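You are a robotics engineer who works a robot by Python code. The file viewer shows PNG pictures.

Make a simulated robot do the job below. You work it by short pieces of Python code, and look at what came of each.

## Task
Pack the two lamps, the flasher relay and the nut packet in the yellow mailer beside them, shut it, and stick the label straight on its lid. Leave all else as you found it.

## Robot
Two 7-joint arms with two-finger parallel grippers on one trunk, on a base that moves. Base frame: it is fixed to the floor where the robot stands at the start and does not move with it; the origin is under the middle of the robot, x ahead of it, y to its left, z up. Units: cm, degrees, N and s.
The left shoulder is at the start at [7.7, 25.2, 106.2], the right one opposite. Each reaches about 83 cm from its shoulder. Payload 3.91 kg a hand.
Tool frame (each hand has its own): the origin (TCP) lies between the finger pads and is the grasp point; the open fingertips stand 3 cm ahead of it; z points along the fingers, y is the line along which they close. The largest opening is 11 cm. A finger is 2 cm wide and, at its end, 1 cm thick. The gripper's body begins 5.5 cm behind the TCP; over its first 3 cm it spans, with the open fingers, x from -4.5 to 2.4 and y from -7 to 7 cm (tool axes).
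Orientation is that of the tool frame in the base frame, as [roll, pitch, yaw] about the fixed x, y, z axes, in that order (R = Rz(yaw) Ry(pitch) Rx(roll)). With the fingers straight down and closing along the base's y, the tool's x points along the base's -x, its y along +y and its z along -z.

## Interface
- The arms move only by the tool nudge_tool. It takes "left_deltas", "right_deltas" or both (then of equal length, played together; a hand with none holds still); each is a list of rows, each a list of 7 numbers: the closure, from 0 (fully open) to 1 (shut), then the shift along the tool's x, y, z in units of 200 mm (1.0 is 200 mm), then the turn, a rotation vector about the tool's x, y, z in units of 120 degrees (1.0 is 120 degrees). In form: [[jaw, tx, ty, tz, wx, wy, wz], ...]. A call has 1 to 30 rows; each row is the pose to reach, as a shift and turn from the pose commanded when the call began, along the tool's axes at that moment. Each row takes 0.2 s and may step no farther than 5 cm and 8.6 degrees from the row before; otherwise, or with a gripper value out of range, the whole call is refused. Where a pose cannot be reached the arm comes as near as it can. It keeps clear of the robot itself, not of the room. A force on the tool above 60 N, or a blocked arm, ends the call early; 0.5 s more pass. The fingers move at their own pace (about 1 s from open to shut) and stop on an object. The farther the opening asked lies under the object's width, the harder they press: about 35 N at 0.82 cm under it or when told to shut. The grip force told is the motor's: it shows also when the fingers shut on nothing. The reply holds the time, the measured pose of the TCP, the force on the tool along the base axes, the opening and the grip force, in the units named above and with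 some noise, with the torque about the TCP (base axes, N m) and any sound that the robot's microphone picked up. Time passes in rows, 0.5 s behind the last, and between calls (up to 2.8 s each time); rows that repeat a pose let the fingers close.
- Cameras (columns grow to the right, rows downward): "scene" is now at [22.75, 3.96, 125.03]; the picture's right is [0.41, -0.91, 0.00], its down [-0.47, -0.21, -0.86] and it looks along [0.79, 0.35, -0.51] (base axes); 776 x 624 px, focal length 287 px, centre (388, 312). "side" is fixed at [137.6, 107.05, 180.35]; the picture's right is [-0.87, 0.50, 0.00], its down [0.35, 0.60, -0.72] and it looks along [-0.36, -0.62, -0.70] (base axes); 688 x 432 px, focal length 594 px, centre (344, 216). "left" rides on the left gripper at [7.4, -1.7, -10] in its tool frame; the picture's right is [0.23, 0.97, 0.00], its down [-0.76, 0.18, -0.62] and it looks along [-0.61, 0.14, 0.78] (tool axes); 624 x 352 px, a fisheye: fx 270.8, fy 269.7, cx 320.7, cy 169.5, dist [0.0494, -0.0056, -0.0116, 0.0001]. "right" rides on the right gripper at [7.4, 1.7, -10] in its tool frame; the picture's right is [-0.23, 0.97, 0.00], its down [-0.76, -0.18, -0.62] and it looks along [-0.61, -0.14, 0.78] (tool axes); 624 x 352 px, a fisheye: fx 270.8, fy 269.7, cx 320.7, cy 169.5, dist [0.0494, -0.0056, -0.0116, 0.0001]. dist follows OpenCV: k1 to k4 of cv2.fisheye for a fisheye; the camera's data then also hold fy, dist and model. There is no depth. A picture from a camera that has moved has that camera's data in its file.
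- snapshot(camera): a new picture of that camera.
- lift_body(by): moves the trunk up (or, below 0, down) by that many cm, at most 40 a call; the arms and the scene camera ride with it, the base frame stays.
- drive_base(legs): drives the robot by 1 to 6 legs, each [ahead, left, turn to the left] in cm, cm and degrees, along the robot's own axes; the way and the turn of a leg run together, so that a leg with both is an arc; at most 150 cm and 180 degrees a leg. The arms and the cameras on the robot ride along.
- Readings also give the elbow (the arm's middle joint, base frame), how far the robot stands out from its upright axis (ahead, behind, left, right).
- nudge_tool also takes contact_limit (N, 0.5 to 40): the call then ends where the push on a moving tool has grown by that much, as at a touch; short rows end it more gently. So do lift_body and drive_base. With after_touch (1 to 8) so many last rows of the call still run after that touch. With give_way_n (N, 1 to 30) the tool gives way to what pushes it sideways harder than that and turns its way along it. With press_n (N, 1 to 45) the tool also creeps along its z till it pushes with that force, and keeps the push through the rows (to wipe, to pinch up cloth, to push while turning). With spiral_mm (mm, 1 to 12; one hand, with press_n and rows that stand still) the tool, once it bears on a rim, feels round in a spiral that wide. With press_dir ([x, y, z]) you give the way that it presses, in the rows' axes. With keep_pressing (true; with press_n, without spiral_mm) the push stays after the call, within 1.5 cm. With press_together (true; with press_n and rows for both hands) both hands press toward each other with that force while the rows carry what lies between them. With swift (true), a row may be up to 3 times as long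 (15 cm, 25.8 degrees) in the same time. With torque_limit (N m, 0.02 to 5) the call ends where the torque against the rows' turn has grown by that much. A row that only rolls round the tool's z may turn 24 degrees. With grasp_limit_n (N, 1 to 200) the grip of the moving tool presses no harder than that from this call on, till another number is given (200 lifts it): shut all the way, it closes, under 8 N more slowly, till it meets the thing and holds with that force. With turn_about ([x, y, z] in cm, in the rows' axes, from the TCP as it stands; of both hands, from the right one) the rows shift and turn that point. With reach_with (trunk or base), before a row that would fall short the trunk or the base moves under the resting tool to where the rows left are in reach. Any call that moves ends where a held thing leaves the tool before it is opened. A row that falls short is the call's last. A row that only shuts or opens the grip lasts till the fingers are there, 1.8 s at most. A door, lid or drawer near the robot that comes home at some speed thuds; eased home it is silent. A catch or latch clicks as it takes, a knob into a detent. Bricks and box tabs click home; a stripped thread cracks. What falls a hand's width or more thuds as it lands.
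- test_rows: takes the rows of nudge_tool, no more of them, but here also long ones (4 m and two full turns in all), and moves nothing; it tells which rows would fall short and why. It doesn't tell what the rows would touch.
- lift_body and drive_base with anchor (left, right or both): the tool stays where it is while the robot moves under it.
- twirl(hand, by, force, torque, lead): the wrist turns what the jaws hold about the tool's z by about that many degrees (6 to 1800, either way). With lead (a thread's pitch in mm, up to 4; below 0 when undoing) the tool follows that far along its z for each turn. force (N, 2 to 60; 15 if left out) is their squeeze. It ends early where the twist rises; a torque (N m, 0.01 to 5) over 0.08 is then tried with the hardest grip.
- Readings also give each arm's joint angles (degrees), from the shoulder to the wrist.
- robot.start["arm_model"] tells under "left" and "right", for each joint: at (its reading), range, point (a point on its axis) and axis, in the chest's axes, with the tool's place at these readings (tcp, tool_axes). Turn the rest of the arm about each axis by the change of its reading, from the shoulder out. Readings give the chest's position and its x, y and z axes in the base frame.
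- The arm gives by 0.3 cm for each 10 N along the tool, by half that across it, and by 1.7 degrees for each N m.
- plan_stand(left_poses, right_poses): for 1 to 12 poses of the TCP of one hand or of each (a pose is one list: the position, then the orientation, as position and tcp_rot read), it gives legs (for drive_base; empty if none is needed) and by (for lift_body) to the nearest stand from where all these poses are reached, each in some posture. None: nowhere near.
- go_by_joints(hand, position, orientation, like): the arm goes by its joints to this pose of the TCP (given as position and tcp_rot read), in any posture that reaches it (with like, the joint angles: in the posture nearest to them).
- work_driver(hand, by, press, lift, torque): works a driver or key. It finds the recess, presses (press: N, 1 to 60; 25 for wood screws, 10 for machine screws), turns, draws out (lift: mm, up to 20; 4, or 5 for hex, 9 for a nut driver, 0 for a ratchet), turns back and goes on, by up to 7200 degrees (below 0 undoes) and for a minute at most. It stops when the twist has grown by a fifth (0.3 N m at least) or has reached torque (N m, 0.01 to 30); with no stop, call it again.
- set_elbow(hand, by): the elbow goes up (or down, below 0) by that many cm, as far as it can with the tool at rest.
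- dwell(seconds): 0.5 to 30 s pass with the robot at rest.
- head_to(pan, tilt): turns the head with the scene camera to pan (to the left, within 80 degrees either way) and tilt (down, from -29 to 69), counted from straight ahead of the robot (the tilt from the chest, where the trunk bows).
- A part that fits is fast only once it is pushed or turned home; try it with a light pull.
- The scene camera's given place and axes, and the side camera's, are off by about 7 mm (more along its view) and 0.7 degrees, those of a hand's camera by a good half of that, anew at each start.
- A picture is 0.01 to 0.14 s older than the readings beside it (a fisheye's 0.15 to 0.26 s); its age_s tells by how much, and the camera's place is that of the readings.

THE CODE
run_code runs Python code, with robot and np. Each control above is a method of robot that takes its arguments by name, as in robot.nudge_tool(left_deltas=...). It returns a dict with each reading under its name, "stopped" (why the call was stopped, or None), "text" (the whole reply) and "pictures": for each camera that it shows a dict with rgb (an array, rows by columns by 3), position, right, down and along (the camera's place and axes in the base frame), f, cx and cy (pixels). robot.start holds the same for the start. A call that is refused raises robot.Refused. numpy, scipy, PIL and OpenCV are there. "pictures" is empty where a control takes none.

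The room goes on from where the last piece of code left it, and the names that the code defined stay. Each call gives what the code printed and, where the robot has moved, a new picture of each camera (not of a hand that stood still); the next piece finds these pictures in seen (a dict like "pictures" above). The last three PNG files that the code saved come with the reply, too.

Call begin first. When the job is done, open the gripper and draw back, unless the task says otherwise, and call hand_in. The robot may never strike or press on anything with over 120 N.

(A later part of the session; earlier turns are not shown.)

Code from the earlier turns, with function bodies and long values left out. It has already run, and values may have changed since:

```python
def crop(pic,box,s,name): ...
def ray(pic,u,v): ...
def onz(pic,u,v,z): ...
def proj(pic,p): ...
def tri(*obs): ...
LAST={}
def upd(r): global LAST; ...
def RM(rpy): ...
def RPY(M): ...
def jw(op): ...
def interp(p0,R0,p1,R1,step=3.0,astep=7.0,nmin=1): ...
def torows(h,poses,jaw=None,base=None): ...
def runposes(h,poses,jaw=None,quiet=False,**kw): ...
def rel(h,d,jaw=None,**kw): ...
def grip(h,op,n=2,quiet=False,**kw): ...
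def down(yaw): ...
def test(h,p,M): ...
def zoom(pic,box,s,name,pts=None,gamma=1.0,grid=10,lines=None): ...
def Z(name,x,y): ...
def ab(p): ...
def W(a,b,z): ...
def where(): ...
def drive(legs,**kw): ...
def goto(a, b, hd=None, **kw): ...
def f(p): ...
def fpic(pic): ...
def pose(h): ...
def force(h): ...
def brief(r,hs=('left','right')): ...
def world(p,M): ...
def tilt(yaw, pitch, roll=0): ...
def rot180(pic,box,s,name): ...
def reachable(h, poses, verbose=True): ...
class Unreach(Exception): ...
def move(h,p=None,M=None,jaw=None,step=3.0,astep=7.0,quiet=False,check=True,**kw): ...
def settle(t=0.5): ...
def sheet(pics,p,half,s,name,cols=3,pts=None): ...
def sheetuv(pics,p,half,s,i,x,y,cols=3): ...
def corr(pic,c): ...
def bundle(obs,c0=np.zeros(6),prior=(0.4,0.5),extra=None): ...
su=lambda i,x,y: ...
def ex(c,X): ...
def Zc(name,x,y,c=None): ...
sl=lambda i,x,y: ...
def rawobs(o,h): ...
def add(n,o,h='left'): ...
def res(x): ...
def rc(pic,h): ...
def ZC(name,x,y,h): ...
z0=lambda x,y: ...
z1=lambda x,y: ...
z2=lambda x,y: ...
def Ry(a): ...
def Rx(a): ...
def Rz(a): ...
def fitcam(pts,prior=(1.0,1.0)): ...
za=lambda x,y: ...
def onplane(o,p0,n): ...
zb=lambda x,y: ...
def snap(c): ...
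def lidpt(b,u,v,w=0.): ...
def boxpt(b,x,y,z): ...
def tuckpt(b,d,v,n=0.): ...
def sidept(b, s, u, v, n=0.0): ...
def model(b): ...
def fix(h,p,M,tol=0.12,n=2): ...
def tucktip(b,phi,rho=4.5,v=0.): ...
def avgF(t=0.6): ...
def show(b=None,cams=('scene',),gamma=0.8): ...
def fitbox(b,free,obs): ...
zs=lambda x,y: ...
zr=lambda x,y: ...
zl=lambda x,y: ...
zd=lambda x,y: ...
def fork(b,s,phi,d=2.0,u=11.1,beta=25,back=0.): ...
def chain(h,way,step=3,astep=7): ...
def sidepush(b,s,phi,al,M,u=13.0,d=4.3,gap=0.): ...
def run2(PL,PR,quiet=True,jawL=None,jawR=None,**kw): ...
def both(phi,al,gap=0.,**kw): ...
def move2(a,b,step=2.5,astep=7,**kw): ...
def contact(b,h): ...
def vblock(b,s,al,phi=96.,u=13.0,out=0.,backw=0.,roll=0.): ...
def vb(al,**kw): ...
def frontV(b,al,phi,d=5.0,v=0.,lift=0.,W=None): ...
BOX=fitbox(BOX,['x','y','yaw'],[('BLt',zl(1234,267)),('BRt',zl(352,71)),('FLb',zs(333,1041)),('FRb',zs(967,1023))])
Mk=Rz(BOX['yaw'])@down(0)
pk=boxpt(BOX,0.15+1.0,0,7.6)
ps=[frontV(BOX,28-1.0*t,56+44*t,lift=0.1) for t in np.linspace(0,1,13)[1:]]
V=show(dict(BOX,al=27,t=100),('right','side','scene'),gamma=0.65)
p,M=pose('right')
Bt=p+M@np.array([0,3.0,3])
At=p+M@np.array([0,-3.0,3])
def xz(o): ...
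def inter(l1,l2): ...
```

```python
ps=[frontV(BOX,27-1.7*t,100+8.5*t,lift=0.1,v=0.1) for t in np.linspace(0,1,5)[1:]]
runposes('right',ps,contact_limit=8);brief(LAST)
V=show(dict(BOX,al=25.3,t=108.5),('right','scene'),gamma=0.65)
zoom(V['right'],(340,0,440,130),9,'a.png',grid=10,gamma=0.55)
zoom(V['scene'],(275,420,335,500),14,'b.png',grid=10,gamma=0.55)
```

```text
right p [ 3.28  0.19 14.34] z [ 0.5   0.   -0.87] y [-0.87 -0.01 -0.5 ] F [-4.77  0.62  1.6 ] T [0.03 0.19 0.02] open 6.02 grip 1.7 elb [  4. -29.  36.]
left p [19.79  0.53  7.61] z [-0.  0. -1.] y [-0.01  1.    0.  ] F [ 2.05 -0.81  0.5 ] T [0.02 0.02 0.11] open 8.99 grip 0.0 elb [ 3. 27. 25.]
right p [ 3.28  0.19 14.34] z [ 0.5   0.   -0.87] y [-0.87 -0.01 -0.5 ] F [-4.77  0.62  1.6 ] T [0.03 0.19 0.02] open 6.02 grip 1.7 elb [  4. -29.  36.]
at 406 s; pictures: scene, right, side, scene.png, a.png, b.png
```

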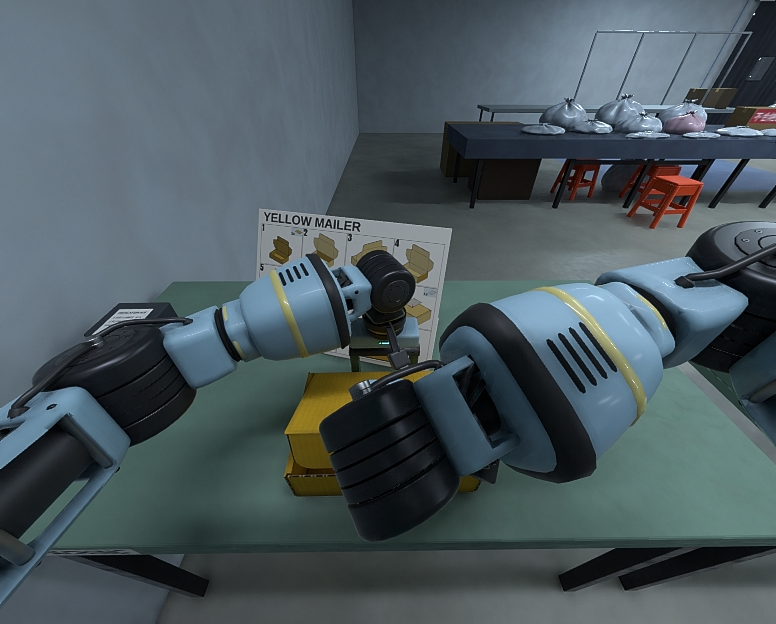

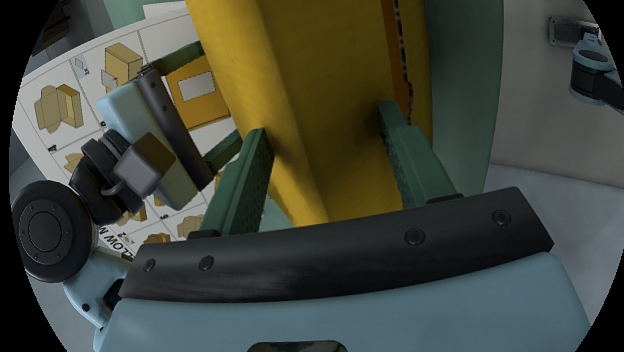

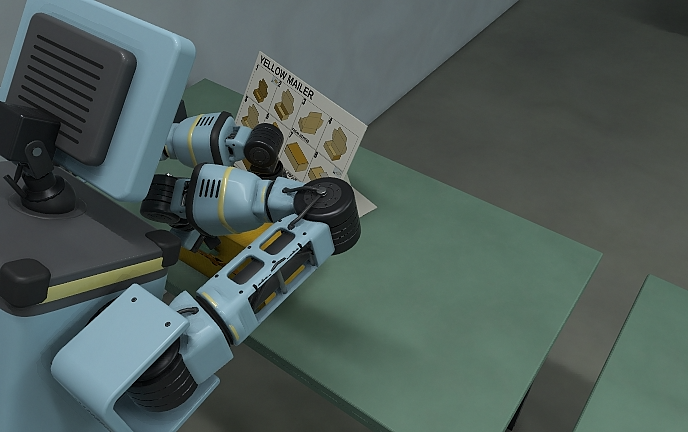

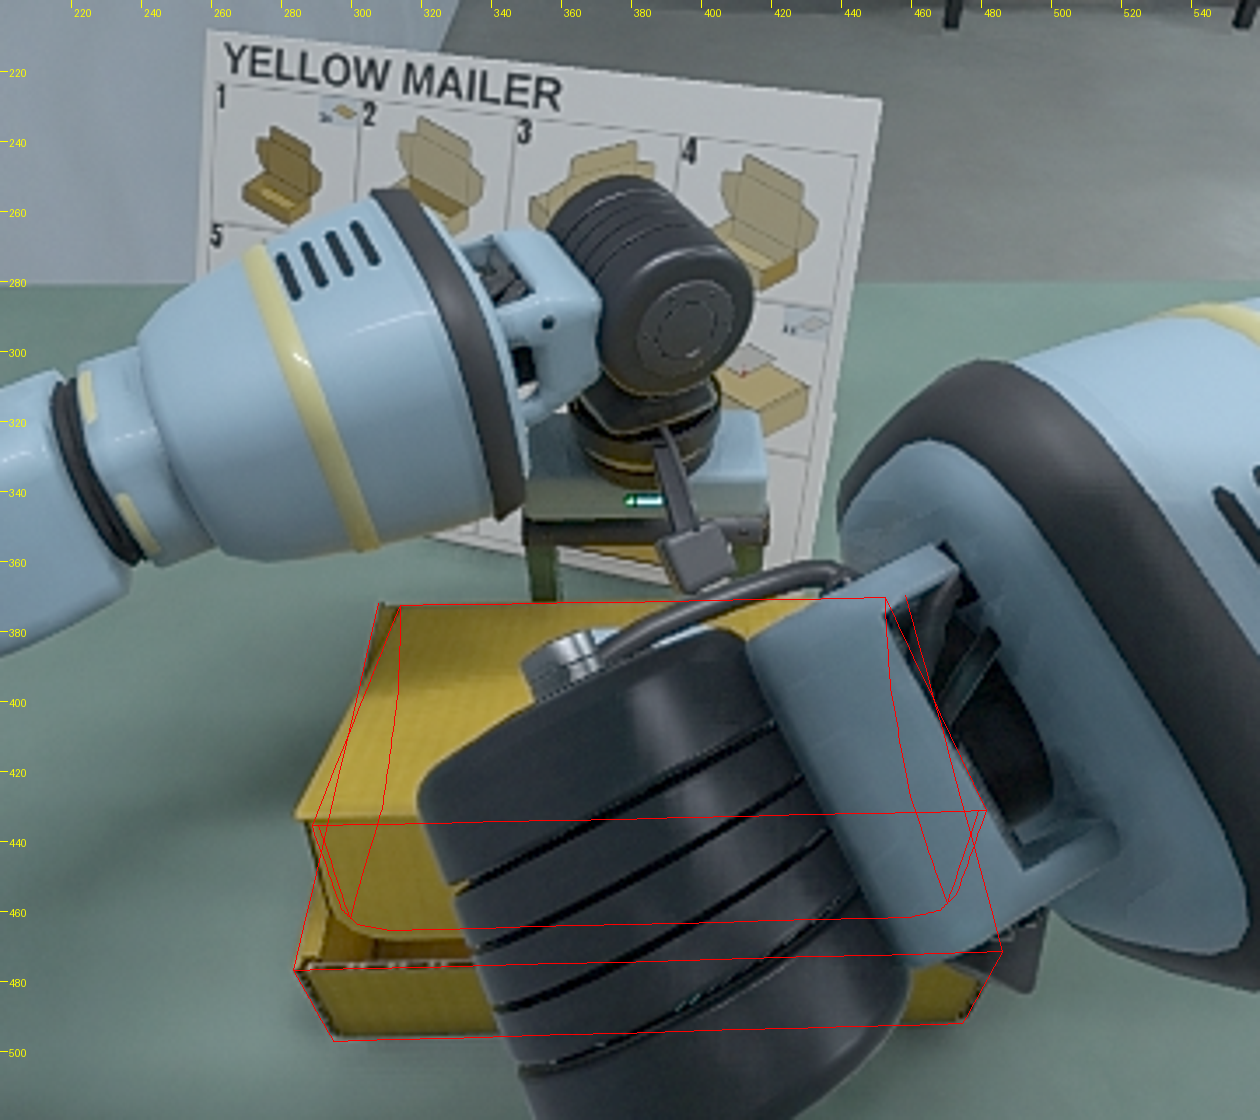

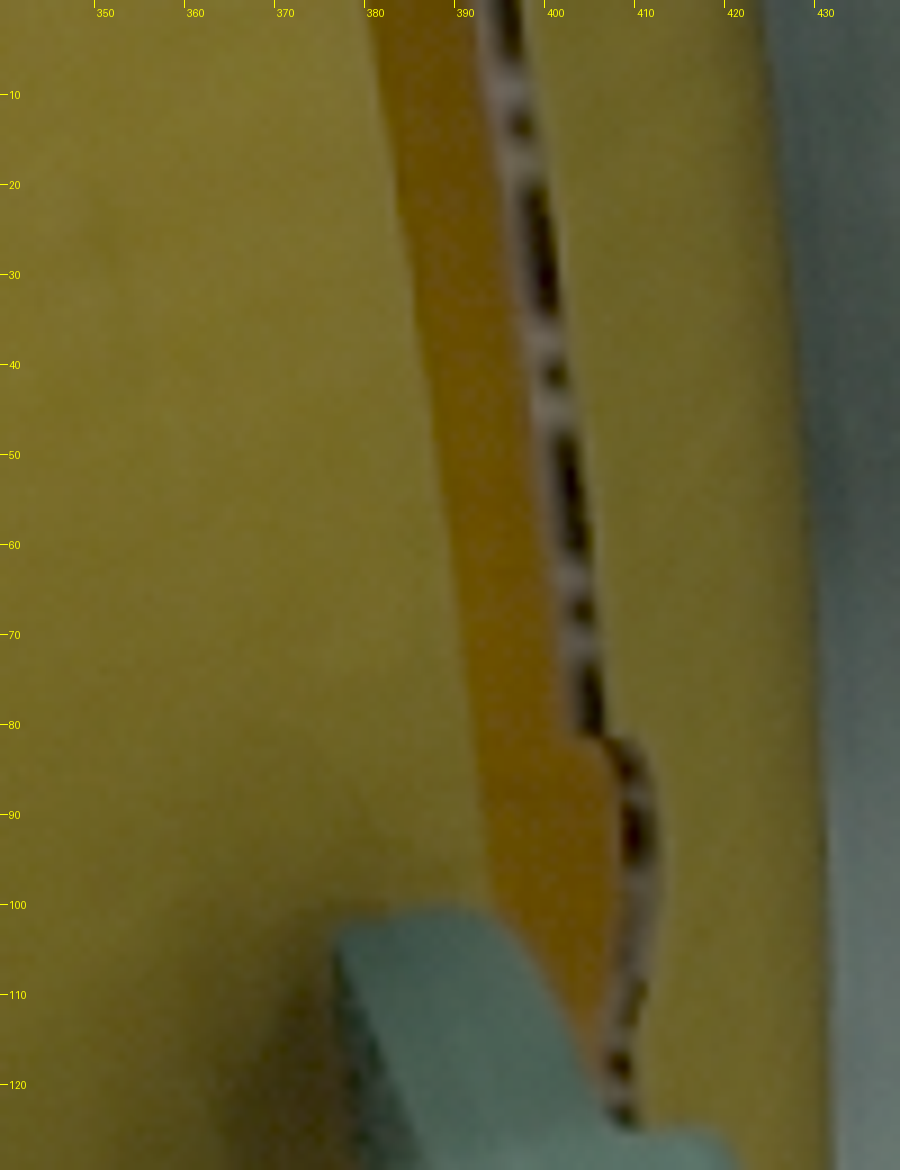

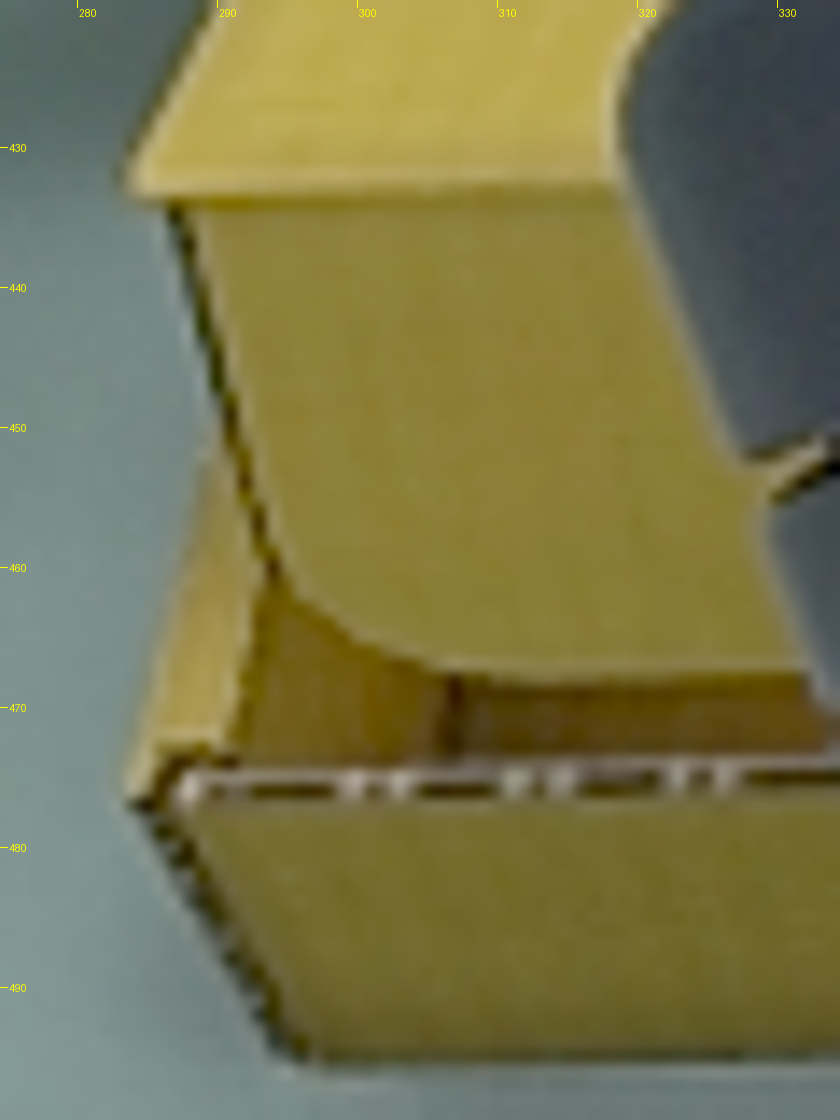

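```python
ps=[frontV(BOX,25.3-6.0*t,108.5-2.5*t,lift=0.1,v=0.1) for t in np.linspace(0,1,7)[1:]]
runposes('right',ps,contact_limit=6);brief(LAST)
V=show(dict(BOX,al=19.3,t=106),('right','scene'),gamma=0.65)
zoom(V['scene'],(275,420,335,500),14,'b.png',grid=10,gamma=0.55)
```

```text
right p [ 2.65  0.32 12.75] z [ 0.6  0.  -0.8] y [-0.8  -0.01 -0.6 ] F [-1.8   0.15  2.3 ] T [0.02 0.04 0.02] open 6.03 grip 2.2 elb [  4. -27.  35.]
left p [19.8   0.52  7.61] z [-0.  0. -1.] y [-0.01  1.    0.  ] F [ 1.52 -0.03 -0.2 ] T [-0.01  0.04  0.03] open 8.98 grip 0.0 elb [ 3. 27. 25.]
right p [ 2.65  0.32 12.75] z [ 0.6  0.  -0.8] y [-0.8  -0.01 -0.6 ] F [-1.8   0.15  2.3 ] T [0.02 0.04 0.02] open 6.03 grip 2.2 elb [  4. -27.  35.]
at 407 s; pictures: scene, right, side, right.png, scene.png, b.png
```

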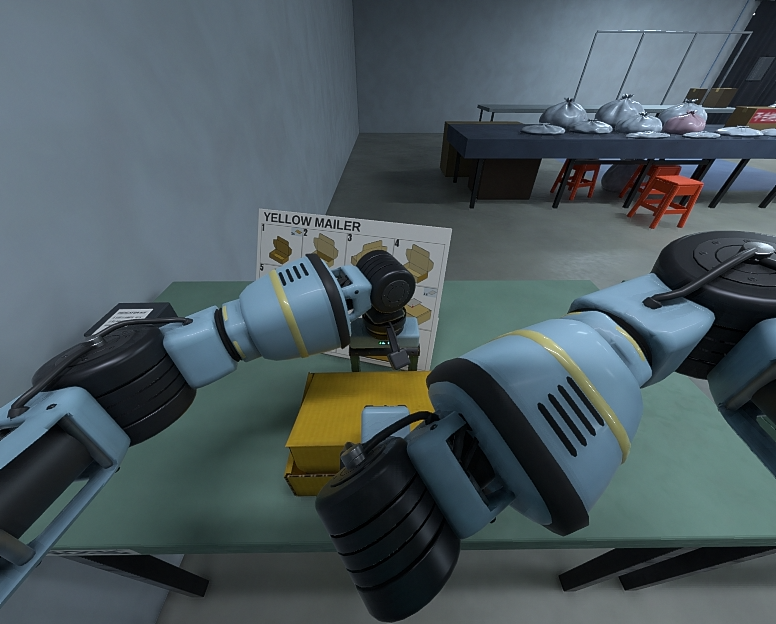

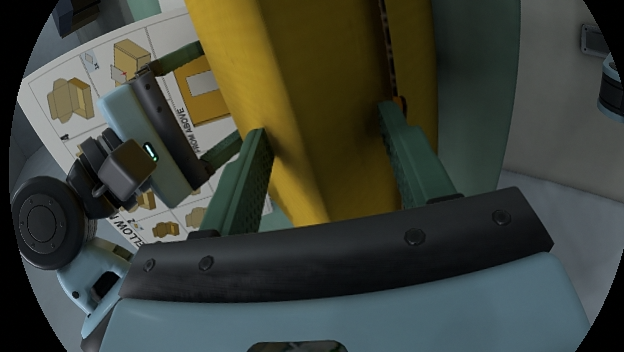

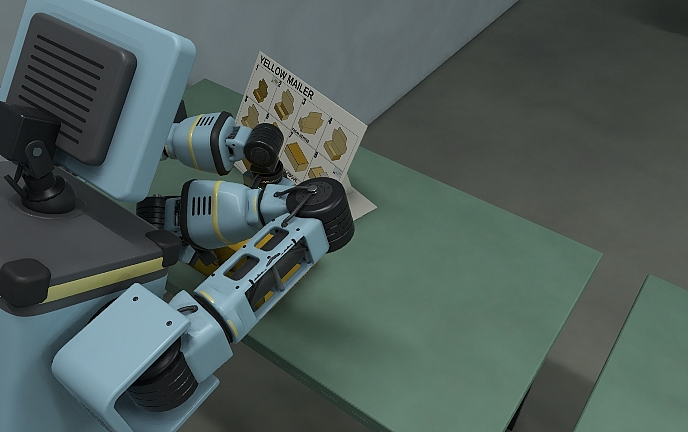

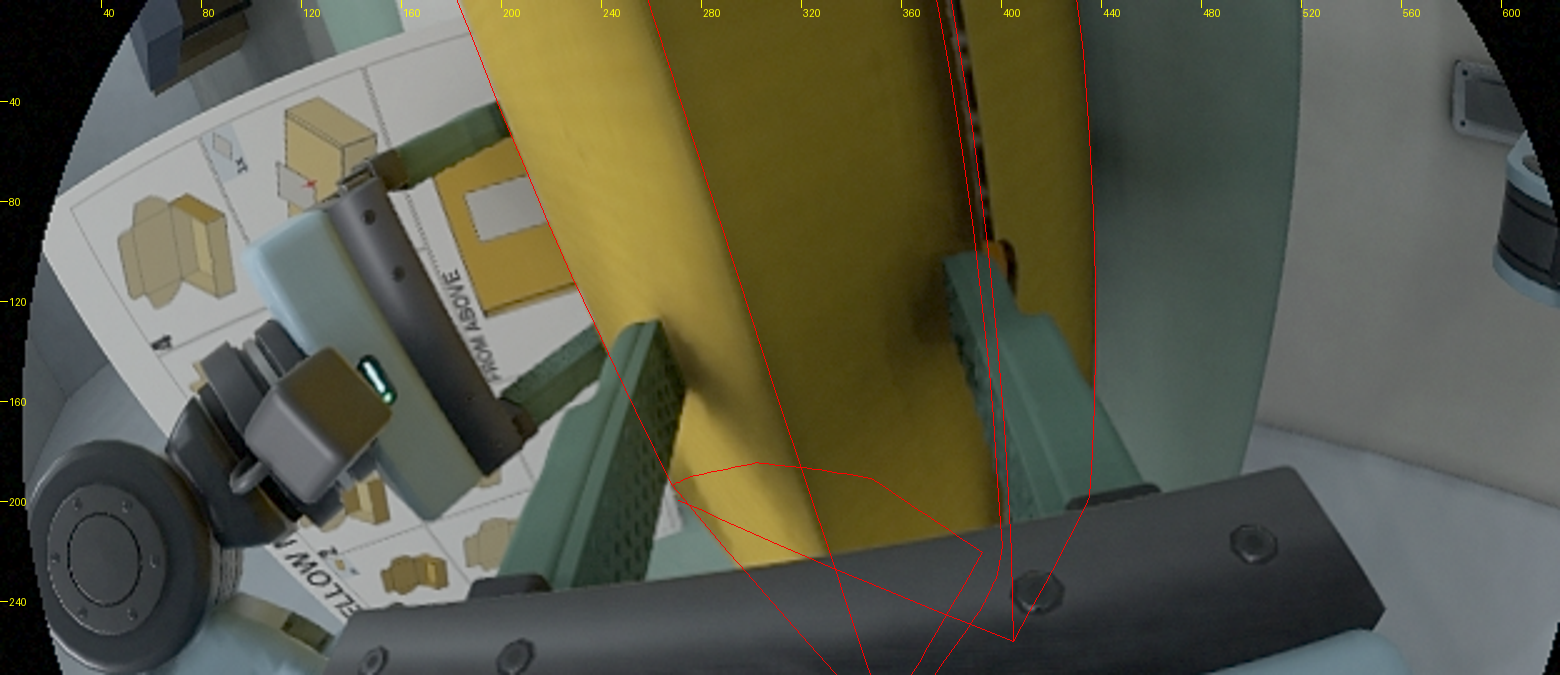

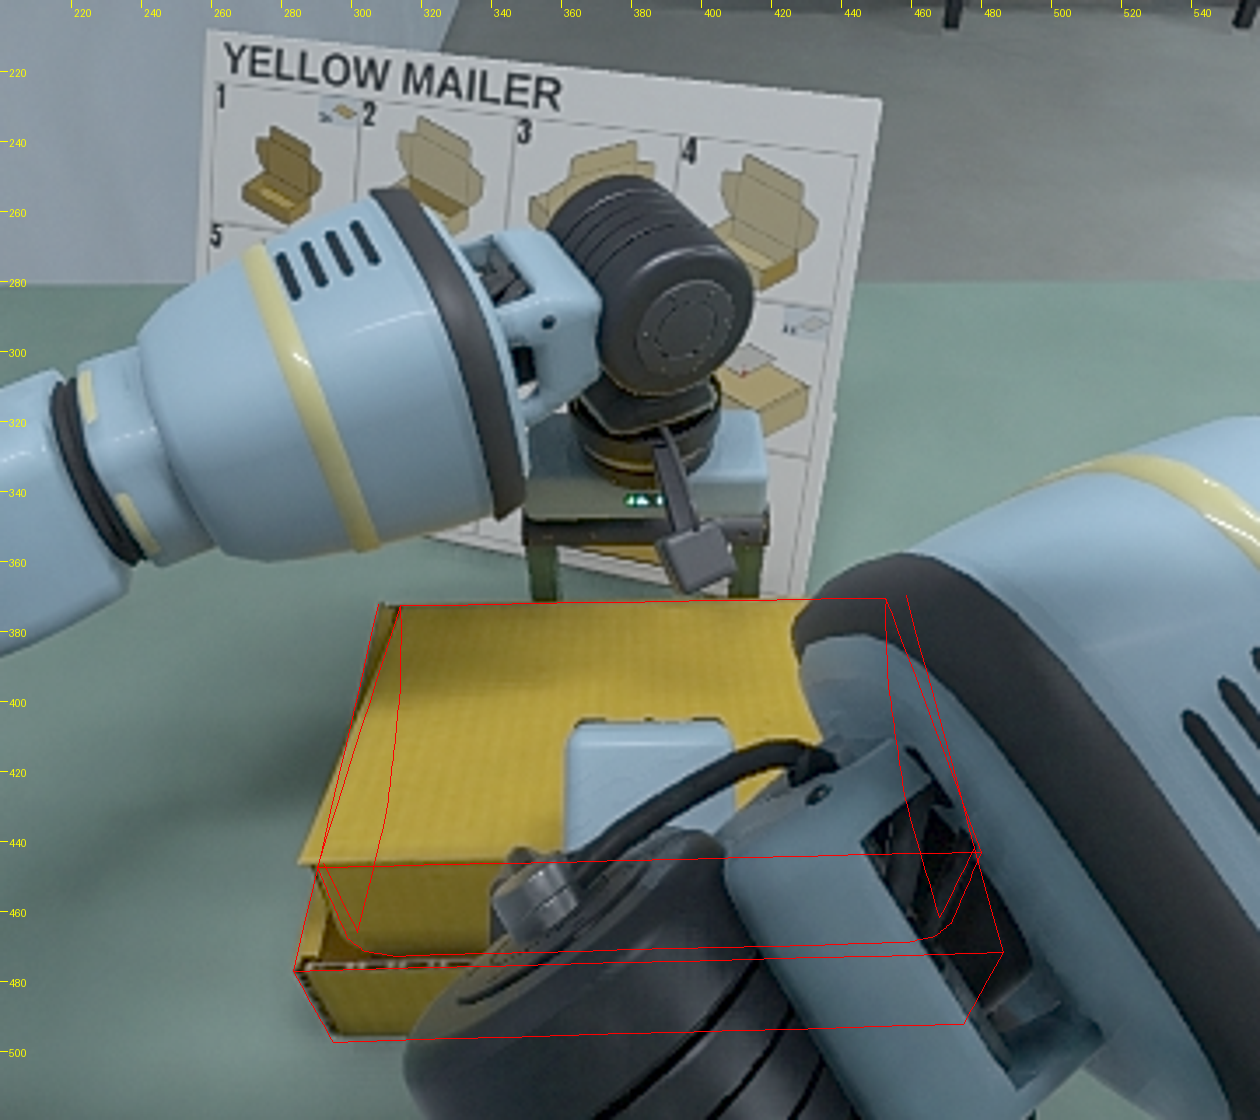

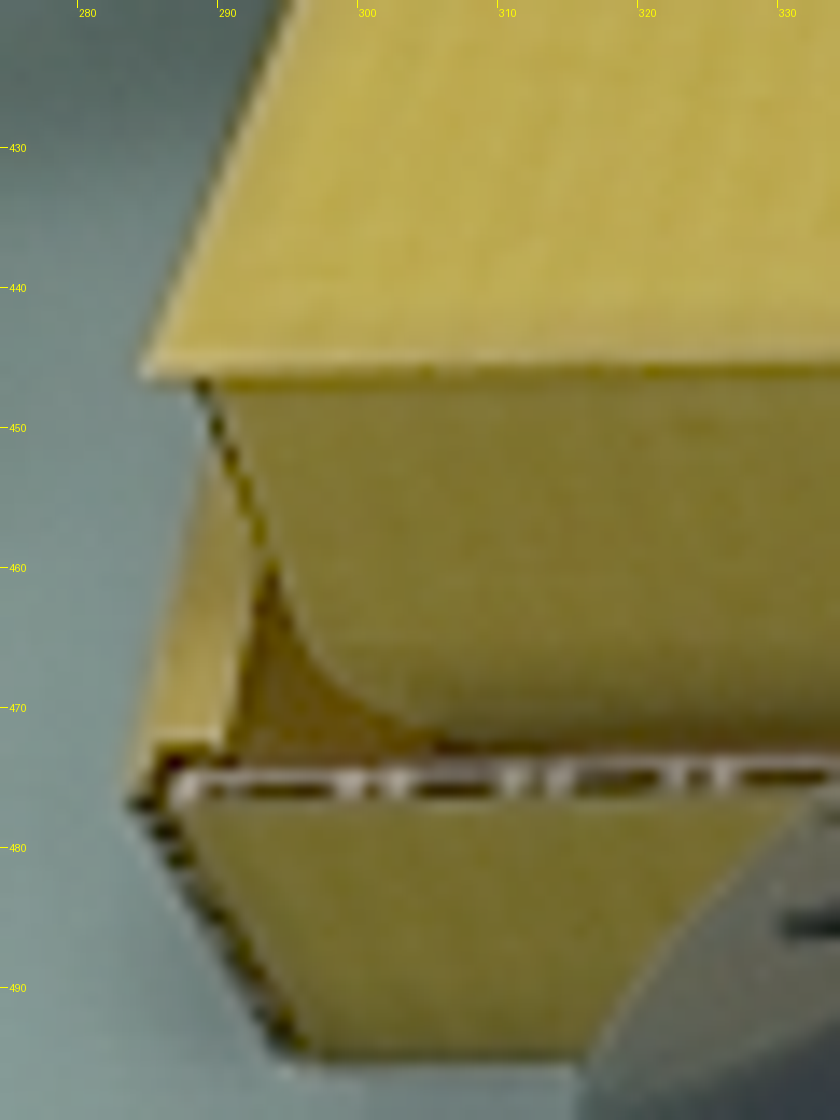

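```python
p,M=pose('right');At=p+M@np.array([0,-3.0,3]);o=lidpt(BOX,0,0)
uA=np.hypot(*(At-o)[[0,2]]);aA=np.degrees(np.arctan2(At[2]-o[2],o[0]-At[0]));print(uA,aA)
def pressA(al,tl,u=None):
    M=Rz(BOX['yaw'])@Ry(-tl)@down(90)
    A_=lidpt(dict(BOX,al=al),u or uA,0.1);return A_-M@np.array([0,-3.0,3]),M
ps=[pressA(aA-2.0*t,37-30*t) for t in np.linspace(0,1,7)[1:]]+[pressA(a,7) for a in np.linspace(aA-2,7.5,8)[1:]]
runposes('right',ps,contact_limit=8);print(*avgF())
V=show(dict(BOX,al=6,t=96),('right','scene'),gamma=0.65)
```

```text
12.522925291899895 20.93334486503415
right p [ 2.88  0.2  11.71] z [ 0.13  0.   -0.99] y [-0.99 -0.01 -0.13] F [ 0.98 -0.01  3.3 ] T [-0.02 -0.08  0.02] open 5.95 grip 0.8 elb [  3. -31.  32.]
[ 1.02  0.31 -0.7 ] [1.19 0.45 2.8 ] [0.05 0.03 0.04] [ 0.01 -0.07  0.01]
at 411 s; pictures: scene, right, side, right.png, scene.png
```

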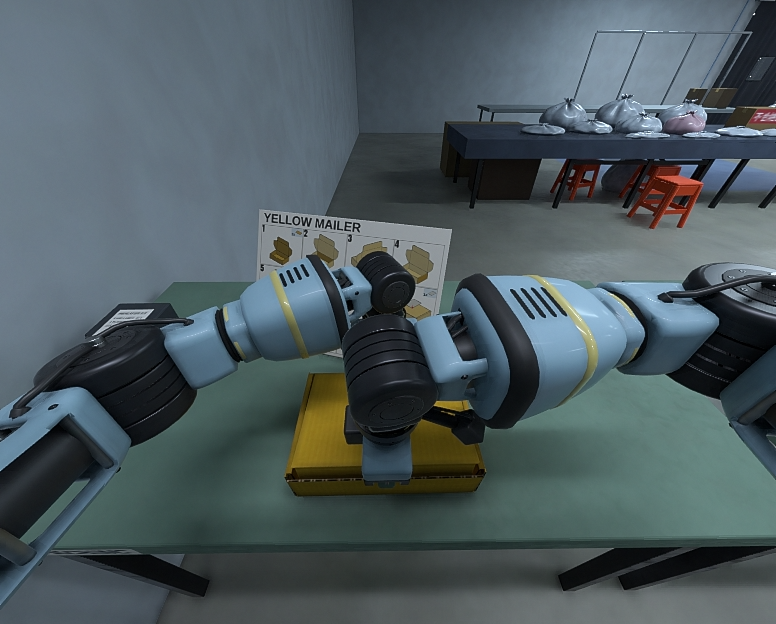

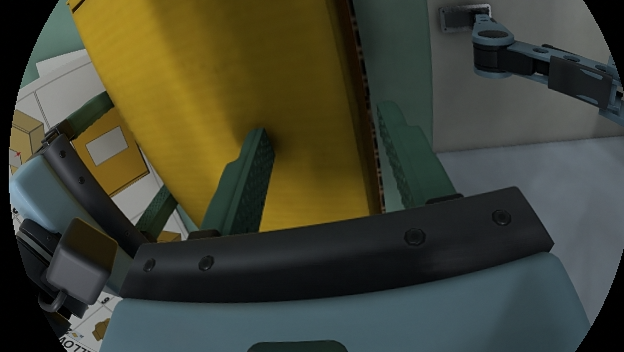

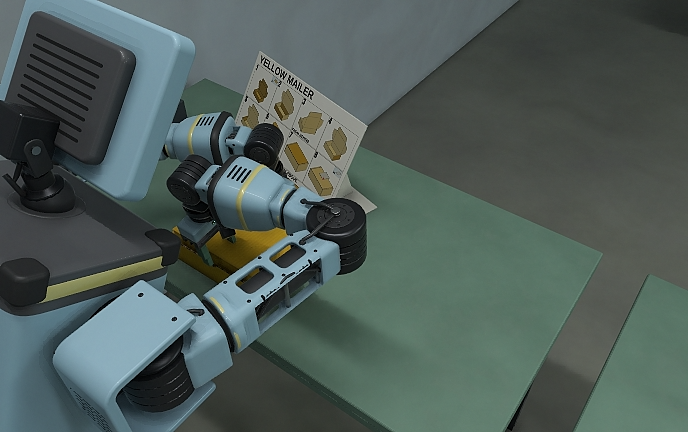

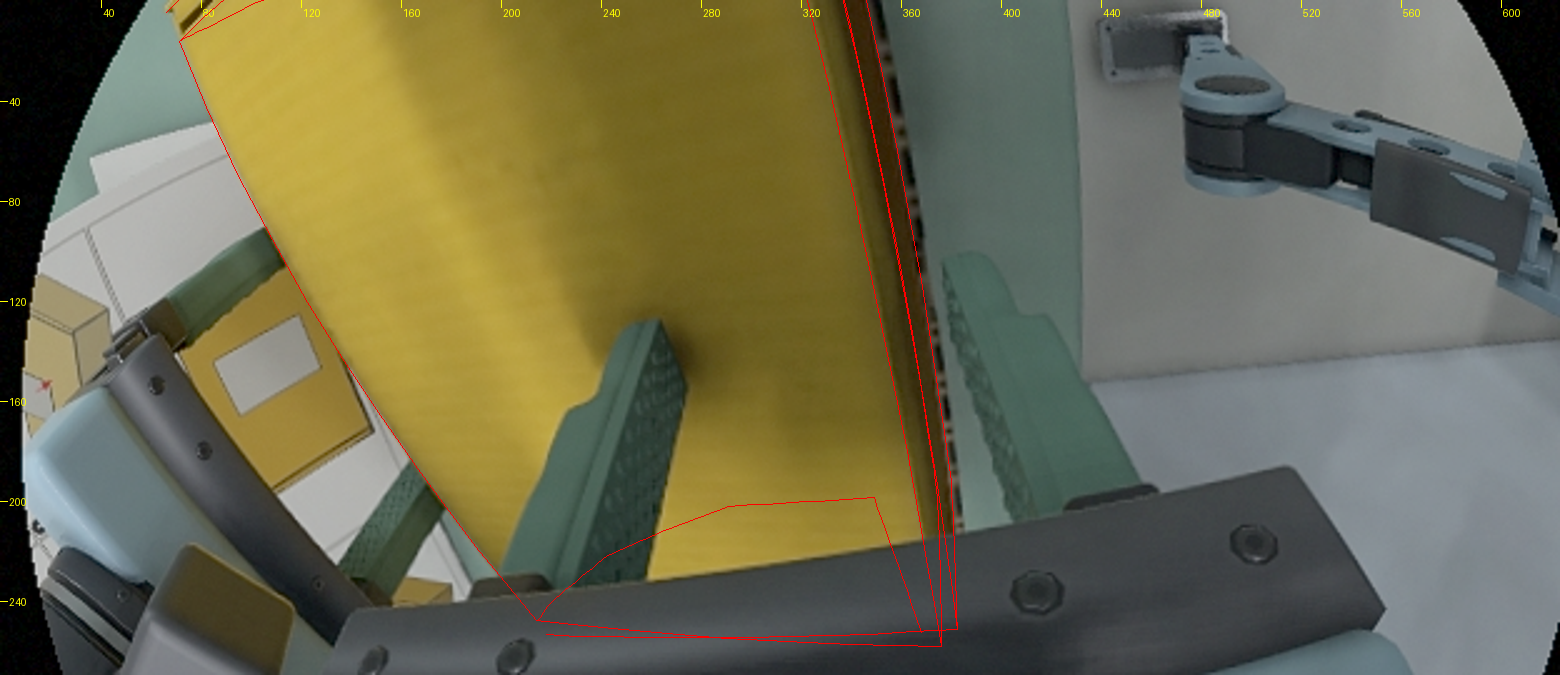

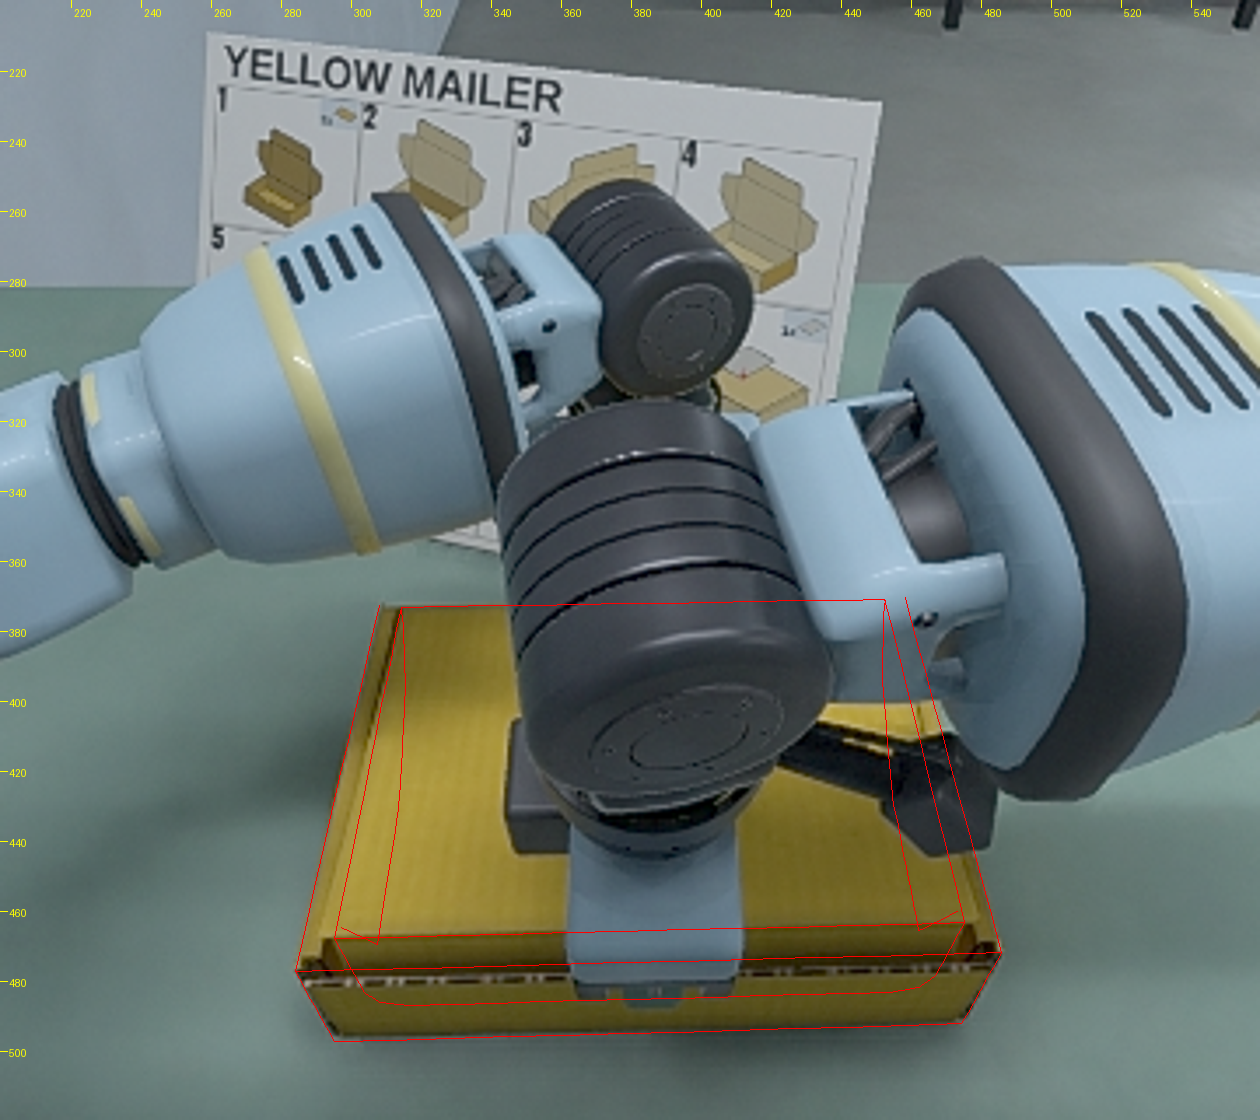

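```python
p,M=pose('left')
move('left',p+[1.2,0,0],M,quiet=True)
move('left',p+[1.5,4,9],M,quiet=True)
move('left',[12,26,20],tilt(-50,25))
for a0_,a1_ in[(7.5,4),(4,2),(2,0.5),(0.5,-1)]:
    r=runposes('right',[pressA(a,5) for a in np.linspace(a0_,a1_,5)[1:]],quiet=True,contact_limit=6)
    p,M=pose('right');print(a1_,r['stopped'],(p+M@np.array([0,-3.0,3])),avgF()[1],[ (k,r[k]) for k in r if 'sound' in k or 'mic' in k])
    if r['stopped'] or force('right')[2]>8: break
print(r['text'][-400:])
V=show(dict(BOX,al=0,t=90),('right','scene','left'),gamma=0.65)
```

```text
left p [11.86 25.98 19.93] z [ 0.28 -0.33 -0.9 ] y [ 0.76  0.65 -0.  ] F [ 0.51 -0.34 -0.4 ] T [ 0.01 -0.    0.01] open 8.98 grip 0.1 elb [-13.  54.  29.]
4 None [6.25 0.35 8.83] [-0.68  0.2   2.9 ] []
2 None [5.83 0.32 8.  ] [ 0.15 -0.4   1.2 ] []
0.5 None [6.06 0.35 7.81] [ 0.21 -0.75  0.9 ] []
-1 None [6.   0.3  7.67] [0.13 1.26 1.6 ] []
, -88.0, 9.5]
right_elbow: [106.07, 48.57, 111.08]
right joints allow a turn about the tool's z of: [170.0, -180.0]
trunk travel left (down, up): [-38.4, 13.0]
robot x, y, heading: [154.36, 36.87, -156.0]
stands out: [53.4, 29.6, 62.0, 36.0]
chest position: [150.06, 34.96, 113.09]
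chest axes: [[-0.806, -0.3581, -0.4713], [0.406, -0.9139, 0.0], [-0.4307, -0.1913, 0.882]]
head pan, tilt: [0.0, 39.9]
at 422 s; pictures: scene, right, left, side, right.png, scene.png, left.png
```

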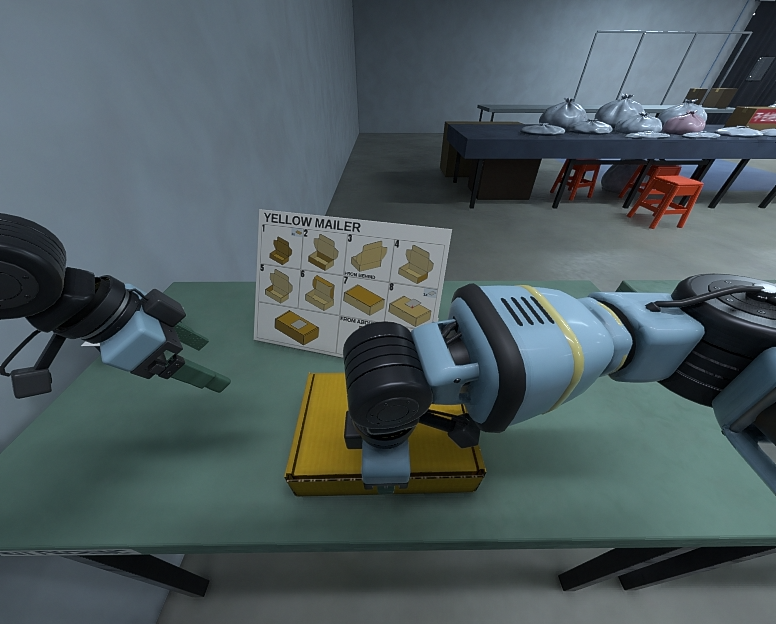

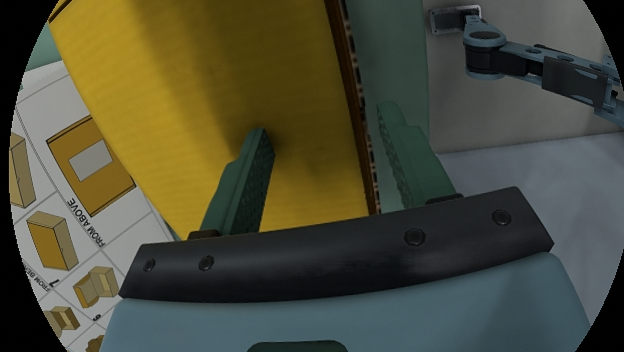

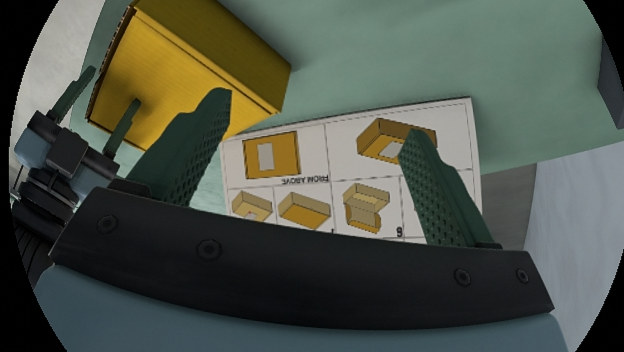

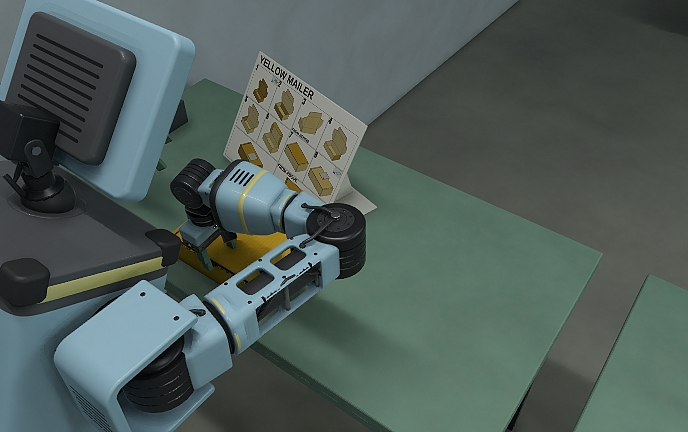

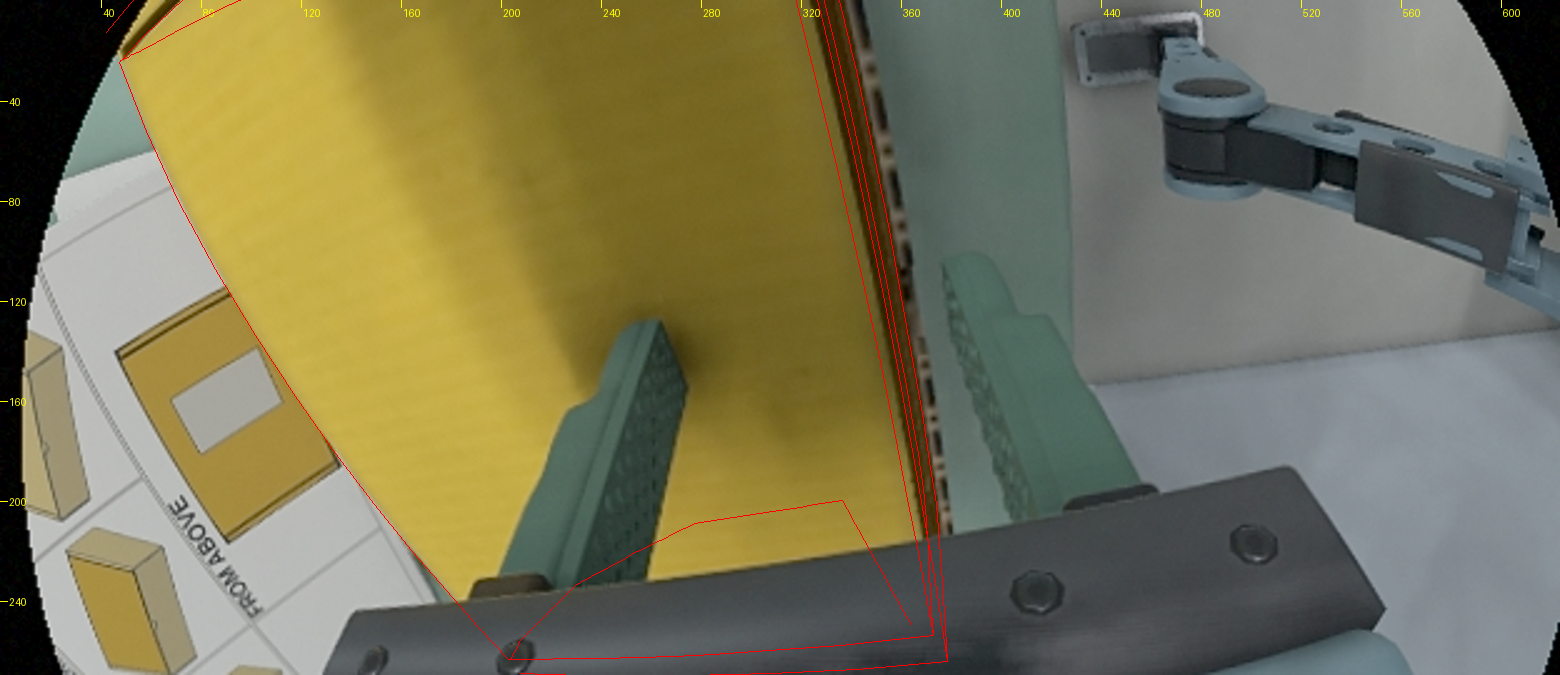

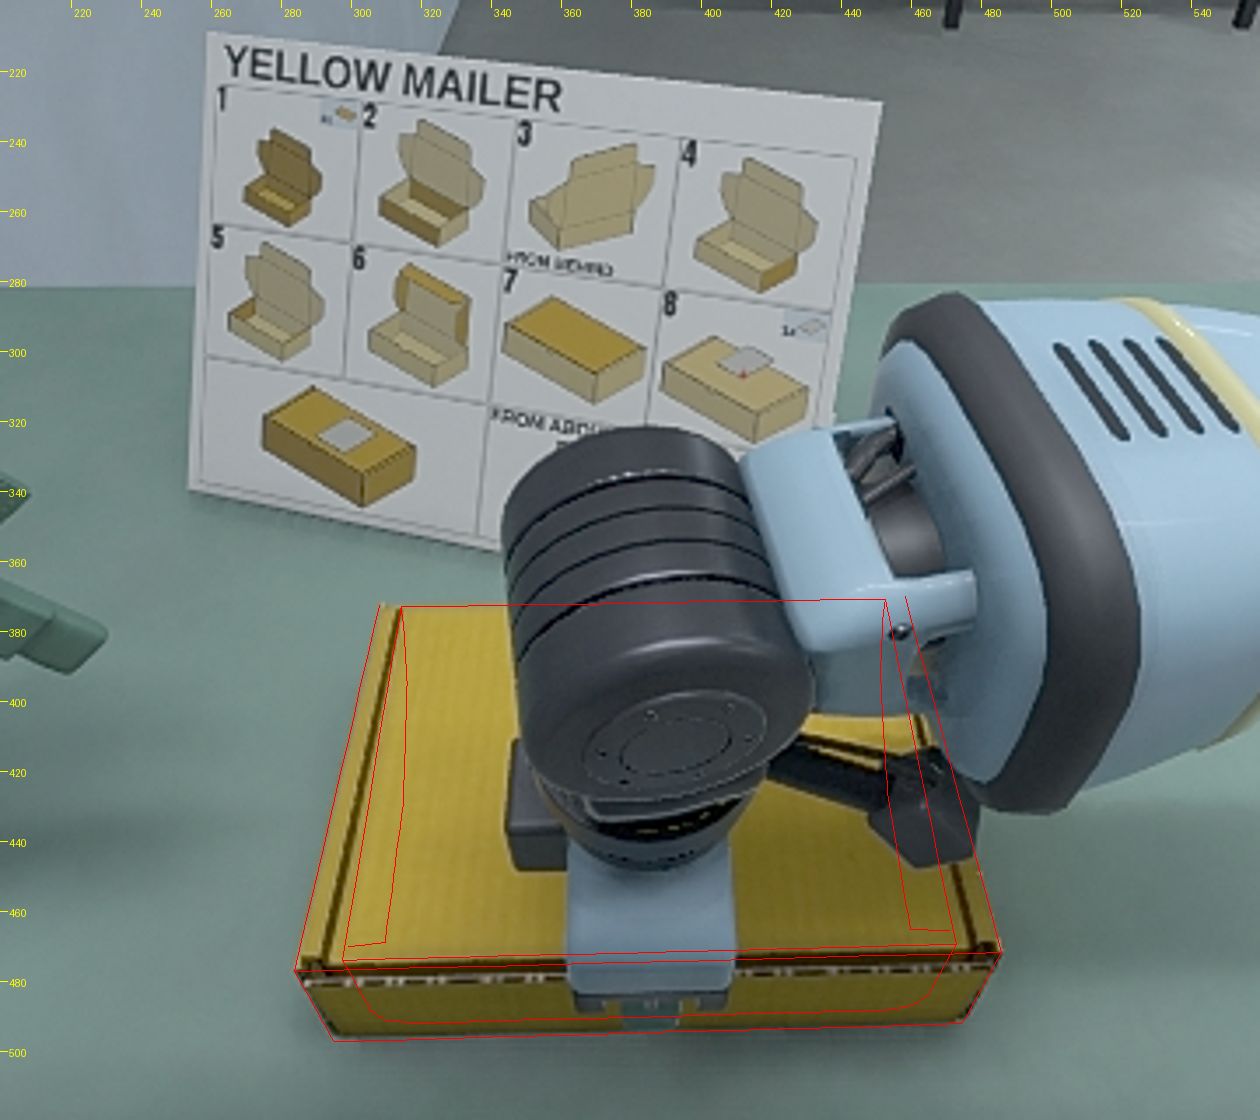

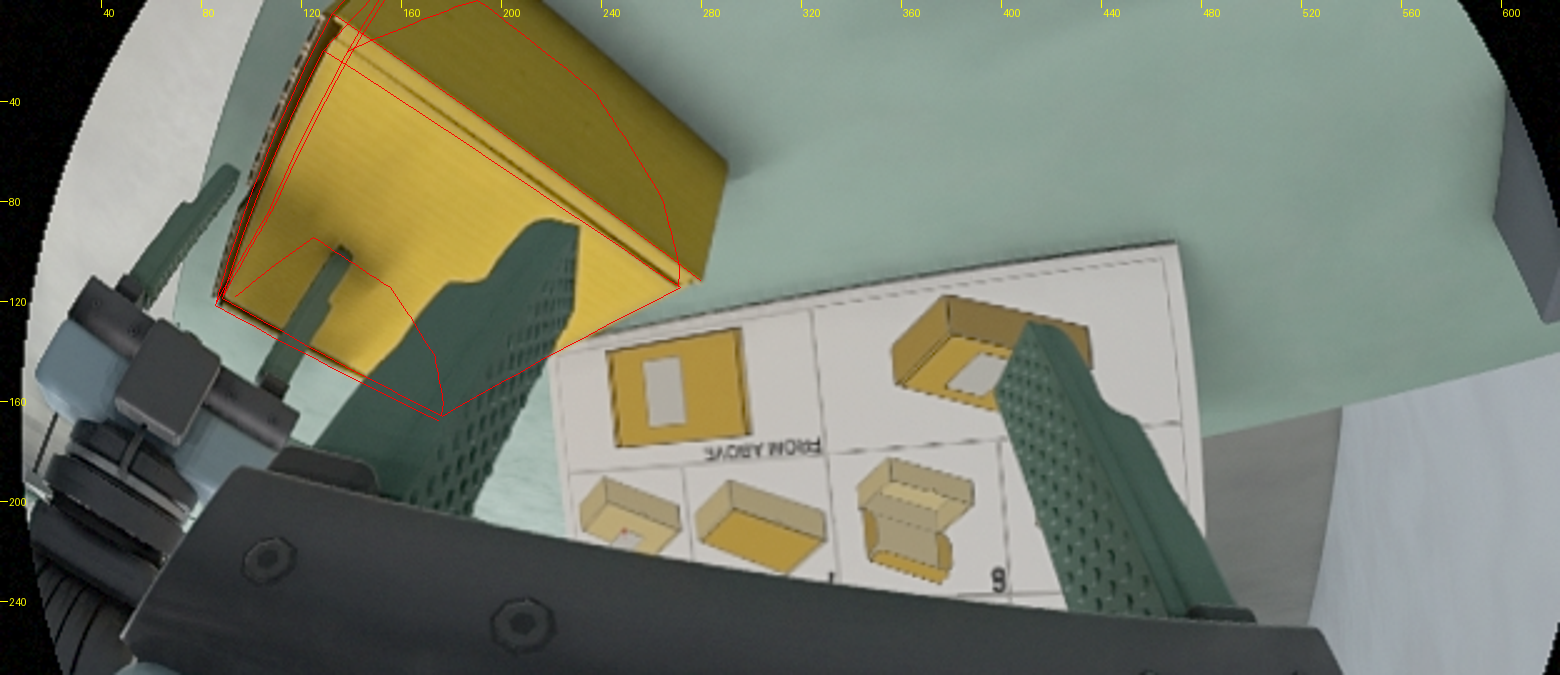

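```python
for a in[-1.5,-2.2,-2.9,-3.6]:
    r=runposes('right',[pressA(a,5)]*2,quiet=True,contact_limit=5)
    p,M=pose('right');F=avgF()[1];print(a,r['stopped'],(p+M@np.array([0,-3.0,3])),F)
    if r['stopped'] or F[2]>3.5: break
settle(8);print(force('right'))
V0=show(None,('left',),gamma=0.65)
p,M=pose('right')
move('right',p+[0,0,1.5],M,step=0.3);settle(2)
V=show(None,('left','scene'),gamma=0.65)
zoom(V0['left'],(70,0,290,150),6,'a.png',gamma=.7,grid=20);zoom(V['left'],(70,0,290,150),6,'b.png',gamma=.7,grid=20)
```

```text
-1.5 None [6.   0.29 7.48] [ 0.45 -1.19  4.7 ]
[-0.72 -2.09  5.  ]
right p [ 2.82  0.27 11.41] z [ 0.09  0.   -1.  ] y [-1.   -0.02 -0.09] F [-0.25  0.66 -0.4 ] T [-0.04 -0.   -0.01] open 5.96 grip 0.0 elb [  4. -31.  32.]
at 435 s; pictures: scene, right, side, scene.png, a.png, b.png
```

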